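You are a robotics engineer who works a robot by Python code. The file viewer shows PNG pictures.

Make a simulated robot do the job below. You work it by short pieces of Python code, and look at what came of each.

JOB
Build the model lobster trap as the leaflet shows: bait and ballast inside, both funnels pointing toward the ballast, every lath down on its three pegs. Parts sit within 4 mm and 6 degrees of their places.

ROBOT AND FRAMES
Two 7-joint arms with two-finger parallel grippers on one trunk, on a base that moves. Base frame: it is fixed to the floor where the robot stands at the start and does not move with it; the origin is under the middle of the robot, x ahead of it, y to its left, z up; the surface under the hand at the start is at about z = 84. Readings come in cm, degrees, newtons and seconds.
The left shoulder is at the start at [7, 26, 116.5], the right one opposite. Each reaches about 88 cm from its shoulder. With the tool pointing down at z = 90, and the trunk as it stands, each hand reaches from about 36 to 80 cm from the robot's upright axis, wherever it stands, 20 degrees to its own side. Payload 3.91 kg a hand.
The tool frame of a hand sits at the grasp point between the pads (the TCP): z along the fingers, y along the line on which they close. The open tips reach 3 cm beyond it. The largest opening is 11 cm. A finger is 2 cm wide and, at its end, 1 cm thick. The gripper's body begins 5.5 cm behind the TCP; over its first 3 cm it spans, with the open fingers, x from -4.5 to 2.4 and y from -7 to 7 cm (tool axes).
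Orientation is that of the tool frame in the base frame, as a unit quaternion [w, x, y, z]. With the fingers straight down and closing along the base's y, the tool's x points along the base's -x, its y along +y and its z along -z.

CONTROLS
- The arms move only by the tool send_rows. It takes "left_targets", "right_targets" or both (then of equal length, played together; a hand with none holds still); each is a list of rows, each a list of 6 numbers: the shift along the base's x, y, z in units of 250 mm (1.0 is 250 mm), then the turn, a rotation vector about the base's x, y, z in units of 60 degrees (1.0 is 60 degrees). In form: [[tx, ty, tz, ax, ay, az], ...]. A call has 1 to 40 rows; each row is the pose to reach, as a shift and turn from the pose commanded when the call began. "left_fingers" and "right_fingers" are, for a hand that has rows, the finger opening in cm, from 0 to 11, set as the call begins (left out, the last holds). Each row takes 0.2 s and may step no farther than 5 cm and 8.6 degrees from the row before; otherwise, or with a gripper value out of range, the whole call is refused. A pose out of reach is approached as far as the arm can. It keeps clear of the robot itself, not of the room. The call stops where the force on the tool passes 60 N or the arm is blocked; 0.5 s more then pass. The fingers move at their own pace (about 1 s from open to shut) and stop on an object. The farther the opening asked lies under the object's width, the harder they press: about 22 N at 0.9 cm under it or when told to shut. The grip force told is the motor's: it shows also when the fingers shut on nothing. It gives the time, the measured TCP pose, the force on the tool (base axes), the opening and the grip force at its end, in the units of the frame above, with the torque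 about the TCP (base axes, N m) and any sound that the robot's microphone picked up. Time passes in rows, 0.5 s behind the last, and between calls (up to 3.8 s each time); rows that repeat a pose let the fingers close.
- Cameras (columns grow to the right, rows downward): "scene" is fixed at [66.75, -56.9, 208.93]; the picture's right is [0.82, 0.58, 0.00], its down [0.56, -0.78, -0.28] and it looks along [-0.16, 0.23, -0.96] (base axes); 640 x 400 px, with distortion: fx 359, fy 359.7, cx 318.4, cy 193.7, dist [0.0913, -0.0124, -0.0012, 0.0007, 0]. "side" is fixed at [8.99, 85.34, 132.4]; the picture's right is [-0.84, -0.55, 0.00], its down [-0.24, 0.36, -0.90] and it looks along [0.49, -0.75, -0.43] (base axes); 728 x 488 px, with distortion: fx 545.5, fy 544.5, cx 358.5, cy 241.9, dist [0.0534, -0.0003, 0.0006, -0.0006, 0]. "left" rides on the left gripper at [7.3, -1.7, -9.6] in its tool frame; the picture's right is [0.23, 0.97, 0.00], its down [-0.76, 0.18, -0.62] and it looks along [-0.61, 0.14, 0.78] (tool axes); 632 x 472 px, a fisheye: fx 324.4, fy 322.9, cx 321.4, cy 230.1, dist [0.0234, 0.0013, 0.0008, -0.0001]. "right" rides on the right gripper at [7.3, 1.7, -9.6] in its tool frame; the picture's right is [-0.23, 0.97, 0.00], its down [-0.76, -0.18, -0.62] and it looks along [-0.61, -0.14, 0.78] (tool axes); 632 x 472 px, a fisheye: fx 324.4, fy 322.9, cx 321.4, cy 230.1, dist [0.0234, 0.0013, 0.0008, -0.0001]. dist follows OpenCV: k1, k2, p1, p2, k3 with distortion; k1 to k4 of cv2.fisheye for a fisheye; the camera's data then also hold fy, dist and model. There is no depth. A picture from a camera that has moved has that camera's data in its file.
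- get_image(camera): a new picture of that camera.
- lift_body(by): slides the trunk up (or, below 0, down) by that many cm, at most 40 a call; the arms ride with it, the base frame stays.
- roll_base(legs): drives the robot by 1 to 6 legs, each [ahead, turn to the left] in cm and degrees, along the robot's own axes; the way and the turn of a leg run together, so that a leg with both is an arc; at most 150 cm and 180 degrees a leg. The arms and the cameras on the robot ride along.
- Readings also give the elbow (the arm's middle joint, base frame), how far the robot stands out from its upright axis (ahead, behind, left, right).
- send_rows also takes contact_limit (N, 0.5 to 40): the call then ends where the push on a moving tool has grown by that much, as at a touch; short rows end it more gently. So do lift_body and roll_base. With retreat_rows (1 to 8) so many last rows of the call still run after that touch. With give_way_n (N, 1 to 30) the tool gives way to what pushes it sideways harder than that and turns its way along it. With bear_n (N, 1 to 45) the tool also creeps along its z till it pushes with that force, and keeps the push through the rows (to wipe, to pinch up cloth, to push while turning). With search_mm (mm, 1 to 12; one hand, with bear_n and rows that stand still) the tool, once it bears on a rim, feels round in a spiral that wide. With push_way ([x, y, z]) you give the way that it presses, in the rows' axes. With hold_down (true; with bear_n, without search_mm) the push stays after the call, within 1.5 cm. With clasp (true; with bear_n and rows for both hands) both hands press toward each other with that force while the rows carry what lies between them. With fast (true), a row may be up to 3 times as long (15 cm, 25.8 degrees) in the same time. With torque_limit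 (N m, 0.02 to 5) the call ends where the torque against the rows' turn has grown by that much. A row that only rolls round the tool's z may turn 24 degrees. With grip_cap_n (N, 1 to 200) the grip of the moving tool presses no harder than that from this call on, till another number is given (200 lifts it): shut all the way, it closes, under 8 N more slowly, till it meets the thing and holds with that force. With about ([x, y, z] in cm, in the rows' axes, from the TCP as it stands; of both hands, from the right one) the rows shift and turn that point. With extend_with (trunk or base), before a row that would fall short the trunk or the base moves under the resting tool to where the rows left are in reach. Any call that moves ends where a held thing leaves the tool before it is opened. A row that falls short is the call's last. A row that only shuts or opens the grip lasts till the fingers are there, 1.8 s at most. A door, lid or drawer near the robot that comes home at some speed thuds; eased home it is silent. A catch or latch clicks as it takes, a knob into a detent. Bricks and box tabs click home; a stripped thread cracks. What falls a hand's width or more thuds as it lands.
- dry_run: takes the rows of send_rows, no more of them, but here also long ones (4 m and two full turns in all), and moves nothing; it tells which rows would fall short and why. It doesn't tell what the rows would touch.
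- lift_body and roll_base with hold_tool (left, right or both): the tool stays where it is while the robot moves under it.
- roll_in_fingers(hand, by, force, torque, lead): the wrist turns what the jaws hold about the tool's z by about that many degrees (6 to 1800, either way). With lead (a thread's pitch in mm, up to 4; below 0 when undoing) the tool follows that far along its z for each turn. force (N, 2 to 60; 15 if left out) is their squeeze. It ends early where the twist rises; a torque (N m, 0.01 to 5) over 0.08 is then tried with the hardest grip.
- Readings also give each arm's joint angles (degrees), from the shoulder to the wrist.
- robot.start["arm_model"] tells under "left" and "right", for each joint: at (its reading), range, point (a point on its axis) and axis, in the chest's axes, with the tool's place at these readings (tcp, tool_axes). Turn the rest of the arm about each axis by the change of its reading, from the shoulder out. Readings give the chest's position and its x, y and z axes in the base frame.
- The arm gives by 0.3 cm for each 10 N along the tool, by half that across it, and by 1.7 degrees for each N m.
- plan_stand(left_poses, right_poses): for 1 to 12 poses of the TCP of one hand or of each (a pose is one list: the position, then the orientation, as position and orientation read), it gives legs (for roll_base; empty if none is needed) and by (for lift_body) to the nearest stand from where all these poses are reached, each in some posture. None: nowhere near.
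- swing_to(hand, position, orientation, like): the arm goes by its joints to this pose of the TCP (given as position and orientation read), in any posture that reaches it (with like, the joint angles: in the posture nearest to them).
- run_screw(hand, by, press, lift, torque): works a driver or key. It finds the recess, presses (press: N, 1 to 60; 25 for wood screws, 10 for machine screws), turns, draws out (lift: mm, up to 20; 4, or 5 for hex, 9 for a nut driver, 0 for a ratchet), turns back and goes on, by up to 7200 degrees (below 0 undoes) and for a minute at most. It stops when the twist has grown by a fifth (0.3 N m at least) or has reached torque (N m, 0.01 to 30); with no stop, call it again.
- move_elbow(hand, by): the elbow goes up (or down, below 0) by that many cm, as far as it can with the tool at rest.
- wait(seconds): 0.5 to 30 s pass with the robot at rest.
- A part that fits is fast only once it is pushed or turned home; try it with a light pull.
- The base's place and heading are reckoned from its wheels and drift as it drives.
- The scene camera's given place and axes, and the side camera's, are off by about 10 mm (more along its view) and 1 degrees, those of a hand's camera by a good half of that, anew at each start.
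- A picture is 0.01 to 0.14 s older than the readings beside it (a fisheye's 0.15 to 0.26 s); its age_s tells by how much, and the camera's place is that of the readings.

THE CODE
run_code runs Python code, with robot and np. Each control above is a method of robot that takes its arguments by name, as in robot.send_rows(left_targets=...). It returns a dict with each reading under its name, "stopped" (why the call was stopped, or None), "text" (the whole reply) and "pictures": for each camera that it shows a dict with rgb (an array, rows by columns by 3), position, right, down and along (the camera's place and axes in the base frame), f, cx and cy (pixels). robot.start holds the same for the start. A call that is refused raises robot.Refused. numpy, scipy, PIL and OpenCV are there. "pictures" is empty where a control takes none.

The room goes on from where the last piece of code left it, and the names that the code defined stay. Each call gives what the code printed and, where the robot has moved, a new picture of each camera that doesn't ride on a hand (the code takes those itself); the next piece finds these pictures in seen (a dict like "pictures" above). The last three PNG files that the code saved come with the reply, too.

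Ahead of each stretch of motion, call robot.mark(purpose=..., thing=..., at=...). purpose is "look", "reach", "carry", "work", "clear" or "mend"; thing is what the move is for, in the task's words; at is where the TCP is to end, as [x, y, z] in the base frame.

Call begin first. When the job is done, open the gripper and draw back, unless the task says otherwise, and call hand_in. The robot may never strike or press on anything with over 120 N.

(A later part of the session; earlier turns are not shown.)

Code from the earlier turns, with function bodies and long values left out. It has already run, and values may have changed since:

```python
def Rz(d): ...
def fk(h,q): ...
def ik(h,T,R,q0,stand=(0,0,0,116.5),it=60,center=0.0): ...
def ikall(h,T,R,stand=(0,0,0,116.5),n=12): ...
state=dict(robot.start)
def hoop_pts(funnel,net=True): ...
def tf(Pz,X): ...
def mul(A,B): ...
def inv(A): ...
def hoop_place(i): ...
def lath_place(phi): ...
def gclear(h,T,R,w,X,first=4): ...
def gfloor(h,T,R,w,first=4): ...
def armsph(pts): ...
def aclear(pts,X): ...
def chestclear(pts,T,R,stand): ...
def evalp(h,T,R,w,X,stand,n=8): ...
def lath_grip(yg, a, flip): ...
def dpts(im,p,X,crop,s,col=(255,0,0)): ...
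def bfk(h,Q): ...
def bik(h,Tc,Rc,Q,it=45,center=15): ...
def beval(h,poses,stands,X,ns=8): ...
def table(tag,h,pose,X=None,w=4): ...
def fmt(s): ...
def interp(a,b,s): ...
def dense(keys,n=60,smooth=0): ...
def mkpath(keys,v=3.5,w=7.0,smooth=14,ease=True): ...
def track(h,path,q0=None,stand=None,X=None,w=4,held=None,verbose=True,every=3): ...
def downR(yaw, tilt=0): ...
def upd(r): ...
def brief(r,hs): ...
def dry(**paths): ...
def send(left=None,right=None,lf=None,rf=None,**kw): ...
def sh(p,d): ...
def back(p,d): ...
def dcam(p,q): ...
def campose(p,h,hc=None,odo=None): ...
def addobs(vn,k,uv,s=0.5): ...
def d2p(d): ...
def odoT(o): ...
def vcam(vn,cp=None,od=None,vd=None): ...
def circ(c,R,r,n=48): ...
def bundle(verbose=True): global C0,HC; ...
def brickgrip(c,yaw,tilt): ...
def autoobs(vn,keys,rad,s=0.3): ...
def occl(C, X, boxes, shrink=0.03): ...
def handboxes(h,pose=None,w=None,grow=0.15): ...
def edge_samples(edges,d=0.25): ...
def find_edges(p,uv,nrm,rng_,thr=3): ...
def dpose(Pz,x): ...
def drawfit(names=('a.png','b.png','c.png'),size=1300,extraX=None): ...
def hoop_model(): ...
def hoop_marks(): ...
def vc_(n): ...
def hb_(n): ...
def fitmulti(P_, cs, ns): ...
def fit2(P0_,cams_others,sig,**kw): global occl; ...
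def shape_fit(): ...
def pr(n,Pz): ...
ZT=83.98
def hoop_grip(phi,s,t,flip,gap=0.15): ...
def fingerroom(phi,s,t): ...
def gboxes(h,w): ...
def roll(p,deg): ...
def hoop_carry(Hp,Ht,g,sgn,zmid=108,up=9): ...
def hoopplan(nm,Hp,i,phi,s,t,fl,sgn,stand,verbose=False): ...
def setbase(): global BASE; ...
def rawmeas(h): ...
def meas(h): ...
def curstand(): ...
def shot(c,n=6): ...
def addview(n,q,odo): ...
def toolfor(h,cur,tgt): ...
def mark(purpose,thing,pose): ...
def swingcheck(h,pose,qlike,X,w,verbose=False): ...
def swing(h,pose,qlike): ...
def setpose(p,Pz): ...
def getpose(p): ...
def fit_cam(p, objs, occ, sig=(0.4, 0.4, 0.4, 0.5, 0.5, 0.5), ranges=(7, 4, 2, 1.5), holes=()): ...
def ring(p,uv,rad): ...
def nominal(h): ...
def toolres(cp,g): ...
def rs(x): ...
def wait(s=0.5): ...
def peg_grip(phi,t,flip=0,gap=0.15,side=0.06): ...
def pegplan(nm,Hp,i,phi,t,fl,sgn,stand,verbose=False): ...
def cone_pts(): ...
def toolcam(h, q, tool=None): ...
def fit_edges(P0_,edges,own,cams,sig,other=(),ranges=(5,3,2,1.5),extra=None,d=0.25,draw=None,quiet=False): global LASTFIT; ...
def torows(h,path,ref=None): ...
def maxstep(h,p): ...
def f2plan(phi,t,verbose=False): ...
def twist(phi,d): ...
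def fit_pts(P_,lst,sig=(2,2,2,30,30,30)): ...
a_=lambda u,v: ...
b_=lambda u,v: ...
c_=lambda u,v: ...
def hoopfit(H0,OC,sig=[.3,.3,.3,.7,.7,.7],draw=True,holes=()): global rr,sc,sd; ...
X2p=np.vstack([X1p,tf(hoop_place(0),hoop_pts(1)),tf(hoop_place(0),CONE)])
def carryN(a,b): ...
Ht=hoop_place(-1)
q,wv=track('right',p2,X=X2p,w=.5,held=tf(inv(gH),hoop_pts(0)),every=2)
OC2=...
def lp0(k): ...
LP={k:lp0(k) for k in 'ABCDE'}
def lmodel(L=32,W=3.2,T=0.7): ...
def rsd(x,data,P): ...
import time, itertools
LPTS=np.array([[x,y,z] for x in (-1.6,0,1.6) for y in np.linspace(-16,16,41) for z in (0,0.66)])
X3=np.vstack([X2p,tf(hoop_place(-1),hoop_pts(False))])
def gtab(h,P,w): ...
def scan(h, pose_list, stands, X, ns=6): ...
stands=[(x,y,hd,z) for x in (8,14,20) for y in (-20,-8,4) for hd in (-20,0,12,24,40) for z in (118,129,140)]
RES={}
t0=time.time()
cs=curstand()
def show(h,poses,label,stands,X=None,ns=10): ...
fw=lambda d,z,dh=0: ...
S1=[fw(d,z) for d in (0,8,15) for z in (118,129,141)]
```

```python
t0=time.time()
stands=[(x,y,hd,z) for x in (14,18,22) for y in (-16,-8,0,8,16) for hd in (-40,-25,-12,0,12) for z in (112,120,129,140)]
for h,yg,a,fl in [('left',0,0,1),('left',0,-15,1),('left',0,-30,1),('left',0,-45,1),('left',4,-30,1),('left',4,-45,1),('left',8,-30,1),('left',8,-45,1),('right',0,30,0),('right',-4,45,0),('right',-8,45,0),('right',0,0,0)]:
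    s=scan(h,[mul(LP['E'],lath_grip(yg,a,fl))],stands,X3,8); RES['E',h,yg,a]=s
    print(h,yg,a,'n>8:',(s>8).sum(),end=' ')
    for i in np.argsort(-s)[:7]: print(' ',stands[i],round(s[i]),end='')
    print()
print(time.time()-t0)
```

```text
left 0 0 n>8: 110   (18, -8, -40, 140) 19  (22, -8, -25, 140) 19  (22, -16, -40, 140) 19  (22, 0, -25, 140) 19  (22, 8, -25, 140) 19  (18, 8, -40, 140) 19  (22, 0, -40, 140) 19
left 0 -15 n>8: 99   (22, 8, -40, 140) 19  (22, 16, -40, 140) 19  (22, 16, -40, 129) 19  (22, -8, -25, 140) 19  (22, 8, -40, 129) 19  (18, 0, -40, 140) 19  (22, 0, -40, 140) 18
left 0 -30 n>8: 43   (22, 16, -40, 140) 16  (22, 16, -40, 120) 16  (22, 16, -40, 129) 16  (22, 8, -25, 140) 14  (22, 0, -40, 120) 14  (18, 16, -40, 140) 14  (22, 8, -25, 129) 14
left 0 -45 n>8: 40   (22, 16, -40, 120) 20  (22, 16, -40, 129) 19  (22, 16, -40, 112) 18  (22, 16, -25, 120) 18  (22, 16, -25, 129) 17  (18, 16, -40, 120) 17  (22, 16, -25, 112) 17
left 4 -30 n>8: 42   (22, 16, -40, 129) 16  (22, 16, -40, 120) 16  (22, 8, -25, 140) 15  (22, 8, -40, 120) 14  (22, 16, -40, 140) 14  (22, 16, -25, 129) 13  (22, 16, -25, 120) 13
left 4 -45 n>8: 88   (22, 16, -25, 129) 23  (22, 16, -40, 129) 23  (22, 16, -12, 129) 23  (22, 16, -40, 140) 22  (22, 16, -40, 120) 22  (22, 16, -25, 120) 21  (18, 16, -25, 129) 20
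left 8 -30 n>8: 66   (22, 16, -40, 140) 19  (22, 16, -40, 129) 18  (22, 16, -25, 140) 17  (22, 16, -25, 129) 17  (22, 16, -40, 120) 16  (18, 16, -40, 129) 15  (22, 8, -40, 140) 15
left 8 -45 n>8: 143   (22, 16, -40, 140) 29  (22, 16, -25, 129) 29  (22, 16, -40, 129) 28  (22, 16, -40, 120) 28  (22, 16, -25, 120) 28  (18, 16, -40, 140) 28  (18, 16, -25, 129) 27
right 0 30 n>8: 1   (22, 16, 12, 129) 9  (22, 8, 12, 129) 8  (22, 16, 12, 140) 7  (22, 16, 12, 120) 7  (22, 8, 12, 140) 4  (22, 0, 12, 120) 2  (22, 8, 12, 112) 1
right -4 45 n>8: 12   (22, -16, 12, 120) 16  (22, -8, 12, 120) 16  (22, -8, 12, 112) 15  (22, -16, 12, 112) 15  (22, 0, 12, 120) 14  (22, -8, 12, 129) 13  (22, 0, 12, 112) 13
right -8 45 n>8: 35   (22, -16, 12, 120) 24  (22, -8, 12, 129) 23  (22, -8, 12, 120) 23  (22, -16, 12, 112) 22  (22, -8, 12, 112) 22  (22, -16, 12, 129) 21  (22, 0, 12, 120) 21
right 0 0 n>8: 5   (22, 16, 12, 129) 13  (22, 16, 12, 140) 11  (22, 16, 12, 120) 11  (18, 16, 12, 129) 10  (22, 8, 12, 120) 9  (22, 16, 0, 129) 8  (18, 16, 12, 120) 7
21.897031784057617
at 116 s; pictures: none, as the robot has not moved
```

```python
t0=time.time()
S2=[fw(d,z,dh) for d in (14,18) for dh in (-38,-48,-58) for z in (132,141)]
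print([tuple(np.round(s).astype(int).tolist()) for s in S2])
X5=np.vstack([X3,tf(lath_place(72),LPTS),tf(lath_place(-72),LPTS)])
for a in (15,0,-15,-30):
  for fl in (1,0):
    g=lath_grip(0,a,fl)
    show('left',[mul(LP['E'],g)],'L E pick a%d f%d'%(a,fl),S2,X5,14)
    for ph in (36,0,-36): show('left',[mul(lath_place(ph),g)],'      %4d     '%ph,S2,X5,14)
for a in (0,15,30):
  for fl in (0,1):
    g=lath_grip(0,a,fl)
    for k in 'BC': show('right',[mul(LP[k],g)],'R %s pick a%d f%d'%(k,a,fl),S2,X5,14)
    for ph in (36,0,-36): show('right',[mul(lath_place(ph),g)],'      %4d     '%ph,S2,X5,14)
print(time.time()-t0)
```

```text
[(17, 1, -14, 132), (17, 1, -14, 141), (17, 0, -24, 132), (17, 0, -24, 141), (17, -1, -34, 132), (17, -1, -34, 141), (21, 1, -14, 132), (21, 1, -14, 141), (21, 0, -24, 132), (21, 0, -24, 141), (21, -2, -34, 132), (21, -2, -34, 141)]
L E pick a15 f1 [0, -99, 8, 7, 10, 15, 5, 2, 10, 12, 11, 14]
        36      [2, -99, 17, 15, 18, 17, 4, -99, 19, 16, 20, 18]
         0      [-99, -99, 8, 8, 14, 12, -99, -99, 4, 4, 6, 12]
       -36      [-99, -99, -99, -99, -99, -99, -99, -99, -99, -99, -99, -99]
L E pick a15 f0 [0, -99, 10, 8, 12, 16, 4, 2, 11, 15, 12, 17]
        36      [2, -99, 19, 17, 20, 19, 3, -99, 21, 18, 21, 20]
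         0      [-99, -99, 8, 7, 18, 14, -99, -99, 4, 3, 13, 13]
       -36      [-99, -99, -99, -99, -99, -99, -99, -99, -99, -99, -99, -99]
L E pick a0 f1 [7, -11, 15, 14, 18, 18, 14, 11, 17, 19, 19, 19]
        36      [19, 15, 22, 21, 23, 22, 19, 16, 23, 21, 23, 23]
         0      [7, 8, 16, 14, 8, 15, 3, 3, 11, 12, -99, 8]
       -36      [-99, -99, -99, -99, -99, -99, -99, -99, -99, -99, -99, -99]
L E pick a0 f0 [9, -11, 14, 13, 18, 18, 14, 12, 18, 19, 19, 19]
        36      [19, 15, 24, 23, 24, 23, 19, 16, 30, 29, 25, 25]
         0      [7, 7, 16, 16, 10, 16, 2, 3, 10, 11, 8, 15]
       -36      [-99, -99, -99, -99, -99, -99, -99, -99, -99, -99, -99, -99]
L E pick a-15 f1 [8, 3, 13, 13, 16, 17, 10, 12, 14, 17, 17, 19]
        36      [25, 29, -99, 26, 23, 27, 27, 25, 20, 29, 16, 25]
         0      [16, 17, 11, 17, -99, 11, 10, 13, 7, 15, -99, 3]
       -36      [-99, 2, -99, 0, -99, -1, -99, 0, -99, -1, -99, -2]
L E pick a-15 f0 [9, 3, 13, 11, 14, 14, 11, 11, 15, 15, 17, 17]
        36      [27, 28, 29, 29, 24, 29, 29, 28, 25, 29, 20, 28]
         0      [16, 18, 11, 19, -99, 11, 10, 13, 8, 17, -99, 8]
       -36      [-99, 2, -99, 0, -99, -1, -99, 0, -99, -1, -99, -2]
L E pick a-30 f1 [4, -2, 9, 9, 9, 11, 10, 9, 10, 14, 9, 8]
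        36      [26, 30, 15, 28, 10, 26, 13, 27, 9, 17, 5, 11]
         0      [14, 24, 3, 15, -99, 6, 11, 21, -99, 12, -99, 4]
       -36      [-9, 12, -99, 10, -99, 9, -22, 10, -23, 8, -23, 7]
L E pick a-30 f0 [2, -3, 2, 4, 7, 7, 8, 7, 8, 9, 8, 8]
        36      [28, 30, 19, 28, 20, 26, 20, 28, 4, 22, 6, 23]
         0      [14, 24, 3, 15, -99, 6, 11, 21, -99, 12, -99, 4]
       -36      [-9, 12, -99, 10, -99, 9, -22, 10, -23, 8, -23, 7]
R B pick a0 f0 [19, 28, 18, 30, 25, 25, 21, 28, 20, 30, 17, 30]
R C pick a0 f0 [30, -99, -99, -99, -99, -99, 26, 21, 30, -99, -99, -99]
        36      [15, 13, -99, -99, -99, -99, 17, 14, 5, 2, -99, -99]
         0      [13, 16, 15, 16, 6, 6, 5, 15, 14, 15, 5, 6]
       -36      [-99, 7, -99, 11, -6, 13, -99, 4, -99, 8, -99, 12]
R B pick a0 f1 [16, 30, 17, 30, 22, 28, 17, 26, 17, 30, 12, 30]
R C pick a0 f1 [30, -99, -99, -99, -99, -99, 27, 26, 28, -99, -99, -99]
        36      [-99, 13, -99, -99, -99, -99, 18, 16, 4, 2, -99, -99]
         0      [13, 16, 15, 16, 6, 6, 5, 15, 14, 14, 5, 6]
       -36      [-99, 7, -99, 4, -6, 2, -99, 4, -99, 8, -99, 3]
R B pick a15 f0 [18, 22, 21, 15, 21, -99, 19, 26, 17, 23, 21, 14]
R C pick a15 f0 [-99, -99, -99, -99, -99, -99, 20, -99, -99, -99, -99, -99]
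        36      [20, 18, 11, 7, -99, -99, 21, 19, 17, 14, -99, -99]
         0      [10, 20, 20, 22, 19, 20, 2, 12, 11, 21, 19, 20]
       -36      [-99, 5, -99, 9, 2, 14, -99, 2, -99, 6, -99, 10]
R B pick a15 f1 [7, 27, 16, 20, 18, -99, 9, 26, 7, 24, 16, 19]
R C pick a15 f1 [-99, -99, -99, -99, -99, -99, 22, -99, -99, -99, -99, -99]
        36      [22, 21, -99, 6, -99, -99, 22, 21, 17, 13, -99, -99]
         0      [10, 20, 20, 23, 19, 19, -99, 12, 11, 21, 19, 20]
       -36      [-99, 5, -99, 9, 2, 6, -99, 2, -99, 6, -99, 10]
R B pick a30 f0 [12, -99, 9, -99, -99, -99, 12, -99, 12, -99, 9, -99]
R C pick a30 f0 [-99, -99, -99, -99, -99, -99, -99, -99, -99, -99, -99, -99]
        36      [24, 23, 23, 18, 5, -99, 24, 23, 24, 24, 12, 6]
         0      [10, 21, 20, 28, 29, 27, 3, 14, 12, 22, 21, 27]
       -36      [-99, 7, -99, 12, 3, 17, -99, 5, -99, 8, -99, 12]
R B pick a30 f1 [13, -99, 13, -99, -99, -99, 13, -99, 12, -99, 10, -99]
R C pick a30 f1 [-99, -99, -99, -99, -99, -99, -99, -99, -99, -99, -99, -99]
        36      [26, 27, 23, 18, 5, -99, 26, 27, 26, 24, 11, 6]
         0      [10, 21, 20, 29, 29, 30, 3, 14, 12, 22, 21, 28]
       -36      [-99, 7, -99, 3, 3, 2, -99, 2, -99, 8, -99, 2]
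11.786988258361816
at 116 s; pictures: none, as the robot has not moved
```

```python
t0=time.time()
S1=[fw(0,z) for z in (118,123,128.8,134,141)]+[fw(0,z,-10) for z in (123,128.8,134)]+[fw(6,z,-10) for z in (123,128.8,134)]
for a in (-15,0,15,25):
  for fl in (0,1):
    g=lath_grip(0,a,fl)
    show('right',[mul(LP['B'],g)],'R B pick a%d f%d'%(a,fl),S1,X5,14)
    show('right',[mul(lath_place(-36),g)],'      -36      ',S1,X5,14)
for yg,a in ((-4,35),(-3,40),(-3,43),(-2.5,46)):
    g=lath_grip(yg,a,0); show('right',[mul(lath_place(72),g),mul(lath_place(72),sh(g,[0,0,2.5]))],'R far72 a%d'%a,S1,X3,20)
    show('right',[mul(LP['A'],g)],'     pick A',S1,X3,20)
print(time.time()-t0)
```

```text
R B pick a-15 f0 [30, 30, 30, 30, 30, 29, 25, 29, 30, 29, 30]
      -36       [-99, -99, -99, -99, -99, -99, -99, -99, -99, -99, -99]
R B pick a-15 f1 [28, 27, 25, 22, 30, 23, 22, 22, 23, 21, 21]
      -36       [-99, -99, -99, -99, -99, -99, -99, -99, -99, -99, -99]
R B pick a0 f0 [30, 30, 30, 30, 30, 26, 22, 26, 30, 30, 30]
      -36       [-99, -99, -99, -99, 2, -99, -99, -99, -99, -99, -99]
R B pick a0 f1 [28, 28, 19, 15, 30, 20, 16, 16, 22, 9, 13]
      -36       [-99, -99, -99, -99, 3, -99, -99, -99, -99, -99, -99]
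R B pick a15 f0 [30, 30, 30, 30, 22, 10, 20, 28, 30, 23, 30]
      -36       [-99, -99, -99, -99, 2, -99, -99, -99, -99, -99, -99]
R B pick a15 f1 [30, 26, 13, 19, 23, 11, 9, 22, 18, 10, 13]
      -36       [-99, -99, -99, -99, 2, -99, -99, -99, -99, -99, -99]
R B pick a25 f0 [30, 30, 30, 23, -99, 8, 16, 18, 12, 27, 25]
      -36       [-99, -99, -99, -99, 4, -99, -99, -99, -99, -99, -99]
R B pick a25 f1 [30, 24, 26, 17, -99, 2, 12, 18, 9, 7, 16]
      -36       [-99, -99, -99, -99, 4, -99, -99, -99, -99, -99, -99]
R far72 a35 [2, -99, 7, 5, -99, 7, -99, -99, 2, 2, 5]
     pick A [30, 12, 28, 30, -99, 30, 30, 30, 30, 30, 30]
R far72 a40 [4, 7, 10, 10, -99, 10, 6, -99, 7, 8, 9]
     pick A [26, 22, 28, 19, -99, 30, 30, 30, 30, 30, 30]
R far72 a43 [7, 10, 13, 12, -99, 13, 9, -99, 11, 11, 12]
     pick A [20, 19, 24, -99, -99, 30, 30, 19, 30, 30, 18]
R far72 a46 [13, 15, 17, 15, -99, 17, 12, -99, 17, 15, 16]
     pick A [14, 16, 21, -99, -99, 28, 27, -99, 28, 26, -99]
5.441378593444824
at 116 s; pictures: none, as the robot has not moved
```

```python
t0=time.time()
S2=[(x,y,hd) for x in (15,18,21) for y in (-12,-6,0) for hd in (-18,-24,-30,-36)]
at=lambda z:[s+(z,) for s in S2]
g0=lath_grip(0,0,0); g15=lath_grip(0,15,0); gl=lath_grip(0,0,1); gl0=lath_grip(0,0,0)
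tab={}
tab['n36 a0']=scan('right',[mul(lath_place(-36),g0),mul(lath_place(-36),sh(g0,[0,0,2.5]))],at(142),X5,16)
tab['n36 a15']=scan('right',[mul(lath_place(-36),g15),mul(lath_place(-36),sh(g15,[0,0,2.5]))],at(142),X5,16)
tab['B a0']=scan('right',[mul(LP['B'],g0)],at(142),X5,12)
tab['B a15']=scan('right',[mul(LP['B'],g15)],at(142),X5,12)
for z in (142,133):
    tab['E%d'%z]=scan('left',[mul(LP['E'],gl0)],at(z),X5,14)
    tab['f36 %d'%z]=scan('left',[mul(lath_place(36),gl0)],at(z),X5,14)
    tab['C%d'%z]=scan('right',[mul(LP['C'],g0)],at(z),X5,12)
    tab['top%d'%z]=scan('right',[mul(lath_place(0),g0),mul(lath_place(0),sh(g0,[0,0,2.5]))],at(z),X5,14)
print(' '*16,*['%8s'%k for k in tab])
for i,s in enumerate(S2): print('%-16s'%str(s),*['%8d'%round(tab[k][i]) for k in tab])
print(time.time()-t0)
```

```text
n36 a0  n36 a15     B a0    B a15     E142  f36 142     C142   top142     E133  f36 133     C133   top133
(15, -12, -18)          3       10       25       24        4       21       21        4       10       21       26        3
(15, -12, -24)          7       10       26       25       12       21      -99      -99       13       21       27      -99
(15, -12, -30)          9       10       25       30       15       21      -99      -99       15       21       16      -99
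(15, -12, -36)          9       10       28       19       16       22      -99      -99       16        3      -99      -99
(15, -6, -18)           6        9       28       28       -2       21      -99       12       10       23       25       12
(15, -6, -24)           9       11       30       28       12       22      -99      -99       13       22       20        7
(15, -6, -30)           9       12       30       15       15       23      -99        3       15       22      -99        2
(15, -6, -36)           9       13       24      -99       16       23      -99      -99       17       22      -99      -99
(15, 0, -18)            7        5       30       17      -12       21      -99       16        9       23        8       19
(15, 0, -24)           10        8       23      -99        8       22      -99       16       12       23      -99       16
(15, 0, -30)           11       10       20      -99       14       23      -99       11       15       24      -99       11
(15, 0, -36)           12       13      -99      -99       17       24      -99        6       17       24      -99        6
(18, -12, -18)         -5       10       25       24       13       21       30        2       14       22       17        2
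(18, -12, -24)          3       10       23       23       16       22       25      -99       16       22       25      -99
(18, -12, -30)          6       10       28       23       18       22      -99      -99       17       22       24      -99
(18, -12, -36)          9       10       23       25       19       23      -99      -99       18       19       13      -99
(18, -6, -18)           2        6       24       25       13       21       20       11       14       23       27       10
(18, -6, -24)           6        8       23       25       16       23      -99        7       16       23       25        6
(18, -6, -30)           9       10       28       22       18       23      -99        3       18       23       16        2
(18, -6, -36)           9       11       30       12       19       24      -99      -99       19       23      -99      -99
(18, 0, -18)            5        3       30       28       10       22      -99       16       13       23       29       13
(18, 0, -24)            7        5       30        2       15       23      -99       15       16       24      -99       15
(18, 0, -30)            9        7       28      -99       17       24      -99       11       18       26      -99       11
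(18, 0, -36)            9       10       16      -99       19       24      -99        7       19       24      -99        7
(21, -12, -18)         -5       10       26       27       12       22       30        2       16       23       18        2
(21, -12, -24)         -5        9       25       25       18       22       29      -99       18       22       16      -99
(21, -12, -30)          2        9       23       24       19       22       21      -99       19       20       20      -99
(21, -12, -36)          6       10       21       22       19       23      -99      -99       19       14       20      -99
(21, -6, -18)          -4        5       26       26       17       22       30      -99       17       24       19        8
(21, -6, -24)           2        6       25       24       19       23       24        6       19       24       27        5
(21, -6, -30)           6        7       28       29       19       24      -99        2       19       24       23        2
(21, -6, -36)           9        9       23       23       19       24      -99      -99       19       22       14      -99
(21, 0, -18)            3      -99       29       27       16       22       14       15       16       25       28        7
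(21, 0, -24)            5        3       24       23       19       24      -99       15       19       25       22       12
(21, 0, -30)            6        4       30       15       19       25      -99       11       19       25      -99       10
(21, 0, -36)            8        6       30      -99       19       25      -99        7       19       25      -99        7
6.780322313308716
at 116 s; pictures: none, as the robot has not moved
```

```python
S1=[fw(0,z) for z in (123,128.8,133,137,142)]
for yg,a in ((0,-15),(0,-25),(0,-35),(2,-45),(5,-35)):
  for fl in (1,0):
    g=lath_grip(yg,a,fl)
    show('left',[mul(lath_place(-36),g),mul(lath_place(-36),sh(g,[0,0,2.5]))],'L n36 yg%d a%d f%d'%(yg,a,fl),S1,X5,20)
for a in (0,10,20,30):
    g=lath_grip(0,a,0)
    show('right',[mul(lath_place(-72),g),mul(lath_place(-72),sh(g,[0,0,2.5]))],'R n72 a%d'%a,S1,X3,20)
    show('right',[mul(LP['B'],g)],'    B',S1,X3,20)
for yg,a in ((-3,43),(-3,46),(-6,40)):
    g=lath_grip(yg,a,0); show('right',[mul(lath_place(72),g),mul(lath_place(72),sh(g,[0,0,2.5]))],'R far72 a%d'%a,S1,X3,30)
    show('right',[mul(LP['A'],g)],'     pick A',S1,X3,30)
    for nm,P in (('far72',mul(lath_place(72),g)),('A',mul(LP['A'],g))):
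        for q,m,pts,axs in ikall('right',*P,S1[1],14)[:3]: print('      ',nm,np.round(q),round(m),'arm',round(aclear(pts,X3),1),np.round(pts[3]))
```

```text
L n36 yg0 a-15 f1 [-99, -99, 1, 4, 7]
L n36 yg0 a-15 f0 [-99, -99, 1, 4, 4]
L n36 yg0 a-25 f1 [-99, 4, 7, 10, 12]
L n36 yg0 a-25 f0 [-99, 0, 5, 7, 8]
L n36 yg0 a-35 f1 [-99, 6, 11, 14, 17]
L n36 yg0 a-35 f0 [-99, 5, 9, 10, 9]
L n36 yg2 a-45 f1 [14, 18, 20, 22, 23]
L n36 yg2 a-45 f0 [14, 17, 17, 17, 16]
L n36 yg5 a-35 f1 [8, 13, 17, 21, 23]
L n36 yg5 a-35 f0 [8, 12, 16, 17, 16]
R n72 a0 [-99, 5, 14, 22, 24]
    B [30, 30, 30, 30, 30]
R n72 a10 [-99, 4, 13, 22, 25]
    B [30, 30, 30, 30, 30]
R n72 a20 [-99, 4, 13, 22, 27]
    B [30, 30, 30, 26, -99]
R n72 a30 [-99, 5, 14, 23, 29]
    B [17, 28, -99, -99, -99]
R far72 a43 [10, 13, 14, 5, -99]
     pick A [19, 26, -99, -99, -99]
       far72 [  77.   47. -134.   57.  -31.   95.   84.] 13 arm 7.3 [ 54. -35. 120.]
       far72 [  76.   50. -134.   60.   -5.   93.  108.] 13 arm 7.3 [ 53. -37. 120.]
       A [-30.  77. -49.  30. -24.  91.  -9.] 24 arm 11.7 [ 31. -56. 119.]
       A [-43.  72. -39.  28.  28.  93.  37.] 22 arm 11.7 [ 27. -57. 117.]
       A [-19.  76. -62.  24. -33.  95. -18.] 20 arm 11.7 [ 32. -55. 117.]
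R far72 a46 [14, 17, 16, 8, -99]
     pick A [15, 18, -99, -99, -99]
       far72 [  75.   49. -130.   58.  -34.   93.   82.] 17 arm 7.1 [ 53. -36. 120.]
       A [-34.  73. -46.  24.   6.  97.  17.] 18 arm 10.9 [ 29. -56. 117.]
       A [150. 106. 130.  24.  -6.  97.   6.] 17 arm 10.9 [ 29. -56. 117.]
       A [-27.  74. -54.  22. -11.  98.   2.] 17 arm 10.9 [ 30. -55. 116.]
R far72 a40 [-99, 11, 8, -99, -99]
     pick A [17, 9, -99, -99, -99]
       far72 [  72.   51. -135.   55.   20.   98.  128.] 12 arm 7.6 [ 52. -38. 119.]
       far72 [  76.   50. -139.   57.    1.   97.  110.] 8 arm 7.6 [ 53. -37. 120.]
       A [157. 110. 122.  10.   0. 100.  12.] 8 arm 12.5 [ 29. -55. 114.]
       A [-23.  70. -58.  10.   0. 100.  12.] 8 arm 12.5 [ 29. -55. 114.]
       A [ -12.   61.  112.   10.    0. -112. -169.] 3 arm 12.5 [ 29. -55. 114.]
at 116 s; pictures: none, as the robot has not moved
```

```python
ST=curstand()
for yg,a in ((-2,45),(-3,45),(-4,45),(-5,45),(-4,40),(-3,50)):
  for fl in (0,1):
    g=lath_grip(yg,a,fl); P=mul(lath_place(72),g); P2=mul(lath_place(72),sh(g,[0,0,2.5]))
    print(yg,a,fl,np.round(gclear('right',*P,4.2,X3,2),1),np.round(gclear('right',*P2,4.2,X3,2),1))
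for fl in (0,1):
    g=lath_grip(-4,45,fl)
    for nm,P in (('far72',mul(lath_place(72),g)),('A',mul(LP['A'],g))):
        for q,m,pts,axs in ikall('right',*P,ST,24)[:7]: print(fl,nm,np.round(q),round(m),'arm',round(aclear(pts,X3),1),np.round(pts[3]))
print(state['right_joint angles'],state['right_elbow'])
```

```text
-2 45 0 [4.1 2.8 3.8 2.7 2.7 6.2] [5.8 2.6 3.8 2.6 4.5 6.3]
-2 45 1 [2.8 4.1 3.8 3.5 1.6 6.2] [2.6 5.8 3.8 5.5 2.8 6.3]
-3 45 0 [4.8 2.7 4.8 3.7 3.4 6.3] [6.5 3.1 4.8 3.5 5.2 7.3]
-3 45 1 [2.7 4.8 4.8 2.8 2.4 6.3] [3.1 6.5 4.8 5.1 3.3 7.3]
-4 45 0 [5.6 2.7 4.3 4.6 4.1 6.6] [7.2 3.7 5.8 4.5 5.9 8.3]
-4 45 1 [2.7 5.6 4.3 2.4 3.3 6.6] [3.7 7.2 5.8 4.9 4.  8.3]
-5 45 0 [5.1 2.8 3.9 5.6 4.8 7. ] [6.8 4.4 6.3 5.5 6.6 9.3]
-5 45 1 [2.8 5.1 3.9 2.4 4.2 7. ] [4.4 6.8 6.3 4.9 4.8 9.3]
-4 40 0 [5.4 2.9 5.  3.8 4.7 7.2] [6.9 3.5 5.1 3.7 6.6 7.3]
-4 40 1 [2.9 5.4 5.  3.2 2.1 7.2] [3.5 6.9 5.1 5.7 3.1 7.3]
-3 50 0 [5.  2.6 4.2 4.5 2.8 5.5] [6.6 3.2 5.5 4.3 4.4 7.9]
-3 50 1 [2.6 5.  4.2 2.1 3.5 5.5] [3.2 6.6 5.5 4.3 4.2 7.9]
0 far72 [  76.   49. -133.   58.  -29.   94.   86.] 14 arm 7.2 [ 53. -36. 120.]
0 A [158. 111. 122.  10.   0. 104.  12.] 8 arm 11.2 [ 29. -54. 113.]
0 A [-22.  69. -58.  10.   0. 104.  12.] 8 arm 11.2 [ 29. -54. 113.]
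0 A [ -13.   62.  114.    6.    0. -113. -168.] 2 arm 11.2 [ 29. -55. 114.]
1 far72 [  66.   53. -127.   56.   36.   95.  -35.] 20 arm 7.2 [ 51. -39. 117.]
1 far72 [  76.   50. -132.   58.  -24.   94.  -90.] 15 arm 7.2 [ 53. -36. 120.]
1 far72 [  74.   52. -133.   60.   -2.   93.  -70.] 14 arm 7.2 [ 52. -38. 120.]
1 far72 [  57.   52. -115.   50.   53.  101.  -16.] 14 arm 6.9 [ 50. -38. 114.]
1 A [ -22.   69.  -58.   10.    0.  104. -168.] 4 arm 11.2 [ 29. -54. 113.]
1 A [ 158.  111.  122.   10.    0.  104. -168.] 4 arm 11.2 [ 29. -54. 113.]
[142.2, 125.0, -146.8, 97.9, -68.8, 56.0, -166.7] [22.21, -54.63, 111.35]
at 116 s; pictures: none, as the robot has not moved
```

```python
LTAB=lambda ks:np.vstack([tf(LP[k],LPTS) for k in ks])
XA=np.vstack([X3,LTAB('BCDE')])
gA=lath_grip(-2.7,45,1); GA=mul(LP['A'],gA); pr('GA',GA)
G=meas('right'); pre=sh(GA,[0,0,4.0]); pr('pre',pre)
k=[sh(G,[0,0,.15]),sh(G,[0,-1.5,1.2]),sh(G,[0,-6,3]),sh(pre,[0,6,5]),pre]
pth=mkpath(k); print(len(pth),maxstep(pth) if 'maxstep' in globals() else '')
q,wv=track('right',pth,X=XA,w=4.5,every=2); print(wv)
dry(right=pth)
dry(right=pth+[GA])
for ql in ([-34,73,-46,24,6,97,-163],[-43,72,-39,28,28,93,-143],[150,110,-147,24,-70,100,-170]):
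    swingcheck('right',pre,ql,XA,4.5,verbose=True)
```

```text
GA [ 36.16 -66.9   86.93] [-180.    -45.     93.69]
pre [ 36.16 -66.9   90.93] [-180.    -45.     93.69]
Traceback (most recent call last):
  File "code85", line 6, in <module>
    pth=mkpath(k); print(len(pth),maxstep(pth) if 'maxstep' in globals() else '')
                                  ~~~~~~~^^^^^
TypeError: maxstep() missing 1 required positional argument: 'p'
at 116 s; pictures: none, as the robot has not moved
```

```python
q,wv=track('right',pth,X=XA,w=4.5,every=2); print(wv)
dry(right=pth)
dry(right=pth+[GA])
for ql in ([-34,73,-46,24,6,97,-163],[-43,72,-39,28,28,93,-143],[150,110,-147,24,-70,100,-170]):
    swingcheck('right',pre,ql,XA,4.5,verbose=True)
```

```text
0 [ 47.  -31.2 100.3] [ 138  122 -145   97  -67   60 -166] e0.0 m2 arm12.2 grip8.5 chest32.4 held99.0 [ 23. -56. 113.]
   2 [ 46.1 -37.6 101.7] [ 105  111 -135   94  -41   73 -161] e0.0 m11 arm14.8 grip13.9 chest36.4 held99.0 [ 24. -58. 124.]
   4 [ 43.6 -43.6 100.3] [  71  108 -121   91  -20   77 -158] e0.0 m14 arm16.8 grip13.6 chest40.0 held99.0 [ 26. -59. 130.]
   6 [ 41.  -49.6  98.8] [  48  108 -116   85    1   77 -153] e0.0 m19 arm18.2 grip14.3 chest41.1 held99.0 [ 27. -58. 134.]
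   8 [ 38.4 -55.7  97.2] [  37  106 -120   78   19   76 -147] e0.0 m25 arm19.4 grip15.0 chest41.7 held99.0 [ 29. -58. 134.]
  10 [ 36.3 -61.6  95.1] [  46  104 -135   67   27   76 -146] e0.0 m12 arm19.2 grip14.8 chest42.3 held99.0 [ 29. -58. 132.]
  12 [ 36.2 -66.1  91.6] [  64  101 -145   57   -5   79 -170] e1.7 m2 arm17.5 grip12.2 chest42.8 held99.0 [ 29. -58. 129.]
  13 [ 36.2 -66.9  90.9] [  64  101 -145   57   -5   78 -170] e2.4 m2 arm17.5 grip11.8 chest42.9 held99.0 [ 29. -58. 129.]
[ 2.4  2.  12.2  8.5 32.4 99. ]
DRY right hand would fall short: row 13, 14 (row 13: joint 3, 7 at its end (1 is at the shoulder); short by 2.0 cm and 0.0 degrees; another posture of the arm reaches the last pose; with extend_with the robot looks for a place from which the rows are in reach)
DRY right hand would fall short: row 13, 14, 15 (row 13: joint 3, 7 at its end (1 is at the shoulder); short by 2.0 cm and 0.0 degrees; another posture of the arm reaches the last pose; with extend_with the robot looks for a place from which the rows are in reach)
0.0 [ 47. -30.  99.] [11.2  0.1 31.7 99.3]
0.1 [ 49. -39. 100.] [ 14.7   7.4  38.1 100.1]
0.2 [ 52. -46. 102.] [ 19.2  14.8  40.2 102.5]
0.3 [ 56. -51. 105.] [ 23.2  17.8  41.7 105. ]
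0.4 [ 59. -53. 106.] [ 25.4  19.1  42.7 106.2]
0.5 [ 61. -53. 105.] [ 25.1  18.3  43.2 105.2]
0.6 [ 62. -53. 102.] [ 22.5  15.1  43.3 102. ]
0.7 [ 60. -54.  98.] [18.2 10.7 43.1 97.6]
0.8 [ 54. -57.  93.] [14.1  5.7 42.7 93.3]
0.9 [ 46. -61.  91.] [13.   3.6 42.1 90.6]
1.0 [ 36. -67.  91.] [15.2 11.6 41.3 90.9]
swing [ 36.16 -66.9   90.93] [ -49.   71.  -25.   25.   47.  101. -123.] e0.00 arm,grip,chest,zmin,dev [11.2  0.1 31.7 90.3 22.5]
0.0 [ 47. -30.  99.] [11.2  0.1 31.7 99.3]
0.1 [ 49. -39. 100.] [ 14.7   7.4  38.1 100.1]
0.2 [ 52. -46. 102.] [ 19.2  14.9  40.2 102.5]
0.3 [ 56. -51. 105.] [ 23.2  17.8  41.7 105.1]
0.4 [ 59. -53. 106.] [ 25.4  19.1  42.7 106.3]
0.5 [ 62. -53. 105.] [ 25.1  18.3  43.2 105.2]
0.6 [ 62. -53. 102.] [ 22.6  15.2  43.3 102.1]
0.7 [ 60. -54.  98.] [18.3 10.8 43.1 97.7]
0.8 [ 55. -57.  93.] [14.1  5.7 42.7 93.4]
0.9 [ 46. -61.  91.] [13.   3.6 42.1 90.6]
1.0 [ 36. -67.  91.] [15.2 11.6 41.3 90.9]
swing [ 36.16 -66.9   90.93] [ -49.   71.  -25.   25.   47.  101. -123.] e0.00 arm,grip,chest,zmin,dev [11.2  0.1 31.7 90.3 22.6]
0.0 [ 47. -30.  99.] [11.2  0.1 31.7 99.3]
0.1 [ 47. -33.  97.] [10.5  1.5 34.2 97.1]
0.2 [ 46. -37.  95.] [ 9.9  5.1 36.8 95.2]
0.3 [ 46. -41.  94.] [ 9.7  6.9 38.3 93.5]
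0.4 [ 44. -45.  92.] [10.   6.7 39.2 92.2]
0.5 [ 43. -49.  91.] [10.7  5.1 40.  91.3]
0.6 [ 42. -53.  91.] [11.7  5.6 40.7 90.9]
0.7 [ 40. -57.  91.] [13.   6.9 41.3 90.8]
0.8 [ 39. -60.  91.] [14.5  8.4 41.9 91. ]
0.9 [ 38. -63.  92.] [16.  10.1 42.4 91.5]
1.0 [ 36. -66.  92.] [17.5 11.9 42.9 92.2]
swing [ 36.16 -66.9   90.93] [  64.  101. -145.   57.   -5.   78. -170.] e2.41 arm,grip,chest,zmin,dev [ 9.7 -0.  31.7 90.8  4.1]
at 116 s; pictures: scene, side
```

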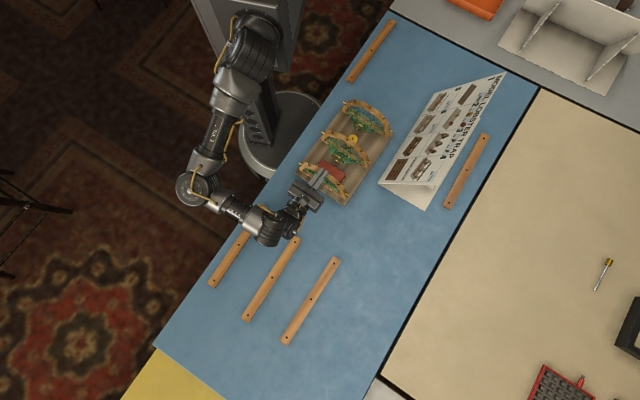

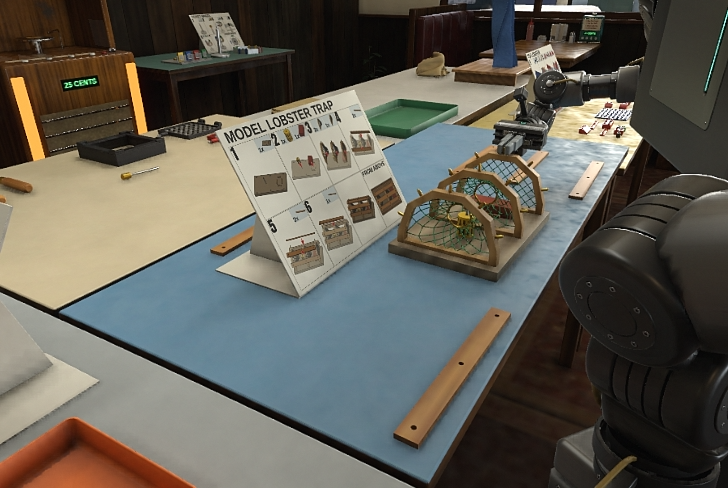

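```python
G=meas('right')
mid=(np.array([41.5,-48.5,100.5]),GA[1])
k=[sh(G,[0,0,.15]),sh(G,[0,-1.2,1.1]),sh(G,[-0.5,-6,3]),mid]
pth=mkpath(k,v=3.0); q,wv=track('right',pth,X=XA,w=2,every=3); print(wv)
swq=ik('right',*pre,[-34,73,-46,24,6,97,-163],curstand(),80,8)[0]
if dry(right=pth):
    mark('clear','flat hoop',mid)
    send(right=[k[0]],rf=2.0)
    send(right=pth)
    Hc,Hr=hoopfit(Ht,OC2,draw=False)
    for ql in ([-34,73,-46,24,6,97,-163],):
        swingcheck('right',pre,ql,XA,4.5,verbose=True)
```

```text
0 [ 46.9 -30.9 100.2] [ 139  123 -145   97  -68   59 -167] e0.0 m2 arm12.1 grip8.2 chest32.2 held99.0 [ 23. -55. 113.]
   3 [ 45.4 -38.4 101.9] [  93  111 -126   97  -36   71 -159] e0.0 m13 arm16.7 grip14.6 chest36.5 held99.0 [ 24. -59. 126.]
   6 [ 43.1 -44.4 101.1] [  49  112 -101   99  -21   64 -159] e0.0 m13 arm22.0 grip16.2 chest39.3 held99.0 [ 26. -58. 136.]
   9 [ 41.5 -48.5 100.5] [  24  116  -92  100   -5   57 -156] e0.0 m16 arm24.8 grip17.7 chest39.3 held99.0 [ 29. -56. 141.]
[ 0.   2.  12.1  8.2 32.2 99. ]
DRY every row is in reach
t 117.1 stopped: None
  right [46.72, -30.35, 99.45] F [-0.1, 0.0, 0.3] M [0.0, 0.02, 0.01] w 1.98 g 0.1 q [142, 125, -146, 98, -69, 56, -166]
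  extra {"right joints allow a turn about the tool's z of": [340.0, 0.0]}
  chest [2.88, -0.09, 128.79] base [2.45, 0.08, 22.9]
t 119.6 stopped: None
  right [41.03, -49.16, 100.43] F [-0.1, 0.4, -0.6] M [0.02, 0.0, -0.02] w 1.98 g 0.1 q [58, 115, -99, 98, -46, 53, -174]
  extra {"right joints allow a turn about the tool's z of": [350.0, 0.0]}
  chest [2.95, -0.19, 128.98] base [2.45, 0.08, 22.9]
fit d [-0.27  0.12  0.12 -2.98  0.1   0.07] n [298] med px [0.18]
in hand cam [ 46.92 -27.68  85.98] [87.02 -0.07  1.25]
fit d [-0.01 -0.02  0.03  0.05  0.04 -0.1 ] n [362, 565] med px [0.17, 0.24]
H [ 47.18 -27.58  85.85] [90.05  0.1   1.19]
0.0 [ 42. -49. 100.] [ 24.7  13.9  39.5 100.5]
0.1 [ 47. -50. 101.] [ 24.6  13.4  40.7 100.8]
0.2 [ 51. -51. 101.] [ 23.8  12.8  41.6 100.5]
0.3 [ 54. -51. 100.] [22.3 11.8 42.2 99.6]
0.4 [ 56. -51.  98.] [20.2 10.3 42.6 98.1]
0.5 [ 57. -52.  96.] [17.8  8.5 42.9 96.1]
0.6 [ 56. -53.  94.] [15.2  6.4 42.9 94.1]
0.7 [ 53. -56.  92.] [13.2  4.5 42.8 92.1]
0.8 [ 49. -59.  91.] [12.2  3.7 42.4 90.7]
0.9 [ 43. -63.  90.] [13.1  4.7 41.9 90.1]
1.0 [ 36. -67.  91.] [15.2 11.6 41.2 90.9]
swing [ 36.16 -66.9   90.93] [ -49.   71.  -26.   25.   47.  101. -123.] e0.00 arm,grip,chest,zmin,dev [12.2  3.3 39.5 90.1 16.4]
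at 120 s; pictures: scene, side
```

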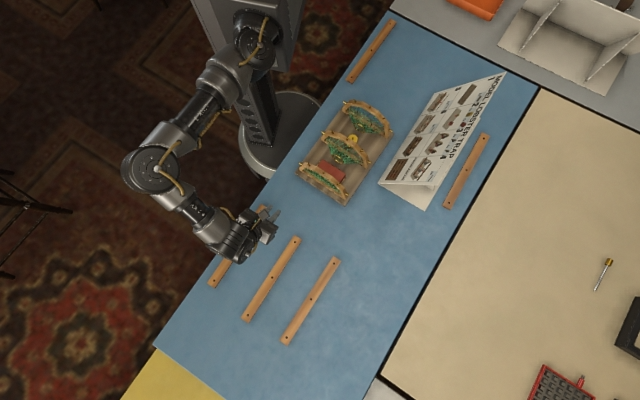

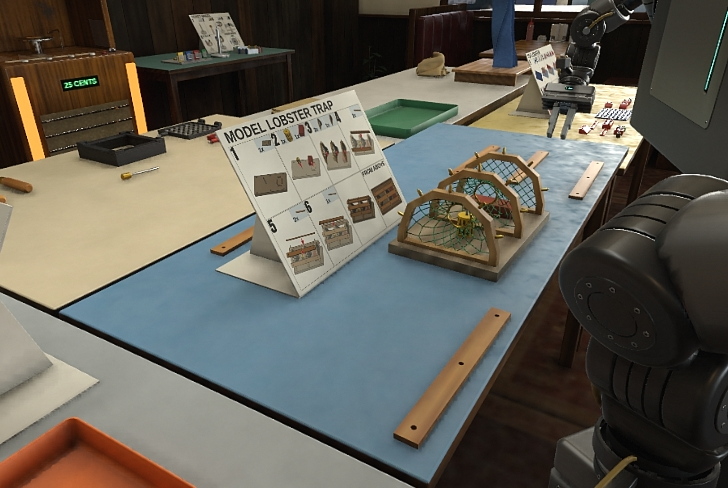

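```python
def swingcheck2(h,pose,qg,X,w):
    ST=curstand(); q0=np.array(state[h+'_joint angles']); o3=np.array([ST[0],ST[1],ST[3]]); Rs=Rz(ST[2]); wv=[99,99,99,999,0]
    a=meas(h)[0]; b=pose[0]; Ts=[]
    for s in np.linspace(0,1,21):
        t,R,pts,_=fk(h,q0+(qg-q0)*s); T=o3+Rs@t; pw=pts@Rs.T+o3; Ts.append(T)
        u=np.clip((T-a)@(b-a)/((b-a)@(b-a)),0,1)
        v=[aclear(pw,X),min(gclear(h,T,Rs@R,w,X,0)),chestclear(pw,T,Rs@R,ST),T[2]]
        wv=[min(x,y) for x,y in zip(wv,v)]+[max(wv[4],np.linalg.norm(T-a-u*(b-a)))]
    return np.round(wv,1),round(np.linalg.norm(np.diff(Ts,axis=0),axis=1).sum(),1)
ST=curstand()
for off in ([0,0,4],[0,2,7],[0,4,6]):
    P=sh(GA,off); print(off)
    for ql in ([-10,77,-80,30,-45,97,-170],[-20,76,-62,24,-25,95,-170],[-34,73,-46,24,6,97,-163],[-43,72,-39,28,28,93,-143]):
        qg,e,pts,_=ik('right',*P,ql,ST,60,0); print('  ',np.round(qg),round(e,2),np.round(pts[3]),swingcheck2('right',P,qg,np.vstack([XA,LTAB('A')]),2))
print(robot.start['arm_model']['right'].keys())
```

```text
[0, 0, 4]
   [ -64.   79.  -16.   39.   -3.   92. -170.] 0.46 [ 29. -57. 123.] (array([12.6,  2.4, 39.5, 89.3, 11.1]), np.float64(35.8))
   [ -64.   79.  -16.   39.   -3.   92. -170.] 0.46 [ 29. -57. 123.] (array([12.6,  2.4, 39.5, 89.3, 11.1]), np.float64(35.8))
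   [ -64.   76.  -18.   37.   31.   92. -140.] 0.01 [ 27. -58. 122.] (array([11.7,  2.4, 39.5, 89.1, 13.9]), np.float64(41.3))
   [ -60.   74.  -21.   34.   37.   94. -134.] 0.0 [ 26. -58. 121.] (array([11.8,  2.5, 39.5, 89.3, 14.5]), np.float64(42.3))
[0, 2, 7]
   [  64.  102. -145.   57.   -0.   82. -166.] 0.01 [ 28. -58. 129.] (array([16.8,  6.1, 39.5, 93.6,  2.8]), np.float64(19.5))
   [  64.  102. -144.   57.   -3.   83. -168.] 0.0 [ 28. -58. 129.] (array([16.8,  6.2, 39.5, 93.7,  2.7]), np.float64(19.4))
   [ -64.   48.   68.   87.  -82.   12. -170.] 15.63 [ 13. -57. 118.] (array([13.5,  1.2, 35.7, 89.1, 22.3]), np.float64(54.7))
   [-60.  70. -12.  32.  70. 103. -99.] 0.0 [ 25. -58. 120.] (array([13.4,  5.8, 39.5, 92.9, 17.2]), np.float64(48.3))
[0, 4, 6]
   [  60.  102. -145.   62.   13.   78. -156.] 0.02 [ 28. -58. 130.] (array([16.2,  5.3, 39.5, 92.8,  3.1]), np.float64(18.4))
   [  60.  102. -145.   62.   13.   78. -156.] 0.01 [ 28. -58. 130.] (array([16.2,  5.3, 39.5, 92.8,  3. ]), np.float64(18.4))
   [ -64.   49.   66.   88.  -82.   12. -170.] 14.48 [ 14. -57. 118.] (array([13.1,  1.1, 35.9, 88.7, 21.9]), np.float64(52.7))
   [-62.  73. -21.  37.  78.  91. -95.] 0.01 [ 25. -58. 121.] (array([12.9,  4.7, 39.5, 91.6, 16.2]), np.float64(44.6))
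dict_keys(['at', 'range', 'point', 'axis', 'slides', 'tcp', 'tool_axes'])
at 120 s; pictures: none, as the robot has not moved
```

```python
def lsh(P,v): return (P[0]+P[1]@np.array(v,float),P[1])
def far_keys(Lp0,g):
    Lt=lath_place(72)
    ks=[Lp0,sh(Lp0,[0,0,2.5]),
        (np.array([42.,-56.,92.5]),interp(Lp0,Lt,0.25)[1]),
        (np.array([54.,-46.,96.]),interp(Lp0,Lt,0.7)[1]),
        (lsh(Lt,[-2.5,-17,5.5])[0],Lt[1]),lsh(Lt,[-0.5,-4,3.6]),lsh(Lt,[0,0,2.4])]
    return [mul(k,g) for k in ks]
gA=lath_grip(-2.7,45,1); GA=mul(LP['A'],gA)
held=tf(inv(gA),LPTS)
carry=mkpath(far_keys(LP['A'],gA),v=4.0); print(len(carry))
G=meas('right')
for dz in (-5,-7,-9):
    ST=curstand(); ST=ST[:3]+(ST[3]+dz,); print('trunk',ST[3])
    app=mkpath([sh(G,[0,0,dz]),sh(GA,[0,0,3.5])])
    ful=app+[sh(GA,[0,0,1.5]),GA]+carry+[mul(lath_place(72),gA)]
    q,wv=track('right',app+[GA],stand=ST,X=XA,w=4.5,verbose=False); print(np.round(q),wv)
    q,wv=track('right',carry,q0=q,stand=ST,X=XA,w=3.2,held=held,verbose=(dz==-7),every=2); print(np.round(q),wv)
    dry(right=[sh(p,[0,0,-dz]) for p in ful])
```

```text
18
trunk 123.97999999999999
[  64.  101. -145.   56.   -5.   79. -170.] [ 1.9  2.  13.   9.3 39.7 99. ]
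[  82.   54. -134.   64.    6.   93.  -57.] [17.6  2.   7.9  3.1 37.   0.1]
DRY right hand would fall short: row 9, 10, 11, 18, 19, 20, 21, 22, 23, 24, 25, 26, 27, 28, 29 (row 9: joint 3, 7 at its end (1 is at the shoulder); short by 1.4 cm and 0.0 degrees; another posture of the arm reaches the last pose; with extend_with the robot looks for a place from which the rows are in reach)
trunk 121.97999999999999
[  64.  102. -145.   54.   -4.   84. -170.] [ 0.9  2.  12.1  9.3 39.7 99. ]
   0 [ 36.4 -66.7  88.8] [  64  102 -145   52    1   88 -165] e0.0 m2 arm13.1 grip10.1 chest43.0 held12.5 [ 29. -58. 122.]
   2 [ 41.2 -62.5  93.6] [  16  103 -102   61   23   88 -133] e0.0 m27 arm17.5 grip10.1 chest43.1 held9.9 [ 33. -56. 127.]
   4 [ 46.7 -58.1  96. ] [ -16  103  -67   59   33   95 -106] e0.0 m20 arm18.0 grip10.5 chest43.1 held8.5 [ 37. -55. 127.]
   6 [ 52.4 -53.8  97.1] [-50 103 -25  53  25 106 -93] e0.0 m9 arm17.6 grip11.5 chest42.7 held4.8 [ 41. -52. 125.]
   8 [ 57.6 -48.2  97.6] [-64 111  -9  52  15 109 -87] e1.9 m2 arm17.6 grip9.5 chest41.7 held0.1 [ 46. -49. 125.]
  10 [ 60.9 -41.   96.9] [-64 111  -1  60  -1 100 -87] e5.3 m2 arm15.0 grip7.7 chest41.0 held2.6 [ 46. -48. 125.]
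  12 [ 63.3 -33.6  96. ] [-64  97  17  78  20 103 -18] e14.3 m2 arm13.1 grip8.6 chest40.9 held3.7 [ 40. -53. 122.]
  14 [ 62.6 -25.8  94.5] [  65   60 -108   52   41  113  -17] e0.0 m2 arm9.0 grip8.8 chest37.9 held2.7 [ 49. -43. 112.]
  16 [ 61.4 -19.3  93.2] [  68   56 -117   58   52  102   -9] e0.0 m13 arm7.0 grip3.9 chest36.8 held1.3 [ 51. -40. 112.]
  17 [ 61.1 -18.1  92.9] [  69   55 -119   58   54  100   -7] e0.0 m15 arm6.6 grip3.1 chest36.6 held0.9 [ 51. -40. 112.]
[  69.   55. -119.   58.   54.  100.   -7.] [15.7  2.   6.6  3.1 36.6  0.1]
DRY right hand would fall short: row 9, 18, 19, 20, 21, 22, 23, 24, 25, 26, 27, 28 (row 9: joint 3, 7 at its end (1 is at the shoulder); short by 0.9 cm and 0.0 degrees; another posture of the arm reaches the last pose; with extend_with the robot looks for a place from which the rows are in reach)
trunk 119.97999999999999
[  64.  102. -145.   52.   -2.   88. -168.] [ 0.   2.  11.2  9.2 39.6 99. ]
[  71.   57. -119.   61.   58.  100.   -2.] [ 9.2  2.   5.9  3.1 36.8  0.1]
DRY right hand would fall short: row 19, 20, 21, 22, 23, 24, 25, 26, 27, 28 (row 19: joint 1, 6 at its end (1 is at the shoulder); short by 3.1 cm and 4.0 degrees; another posture of the arm reaches the last pose; with extend_with the robot looks for a place from which the rows are in reach)
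at 120 s; pictures: scene, side
```

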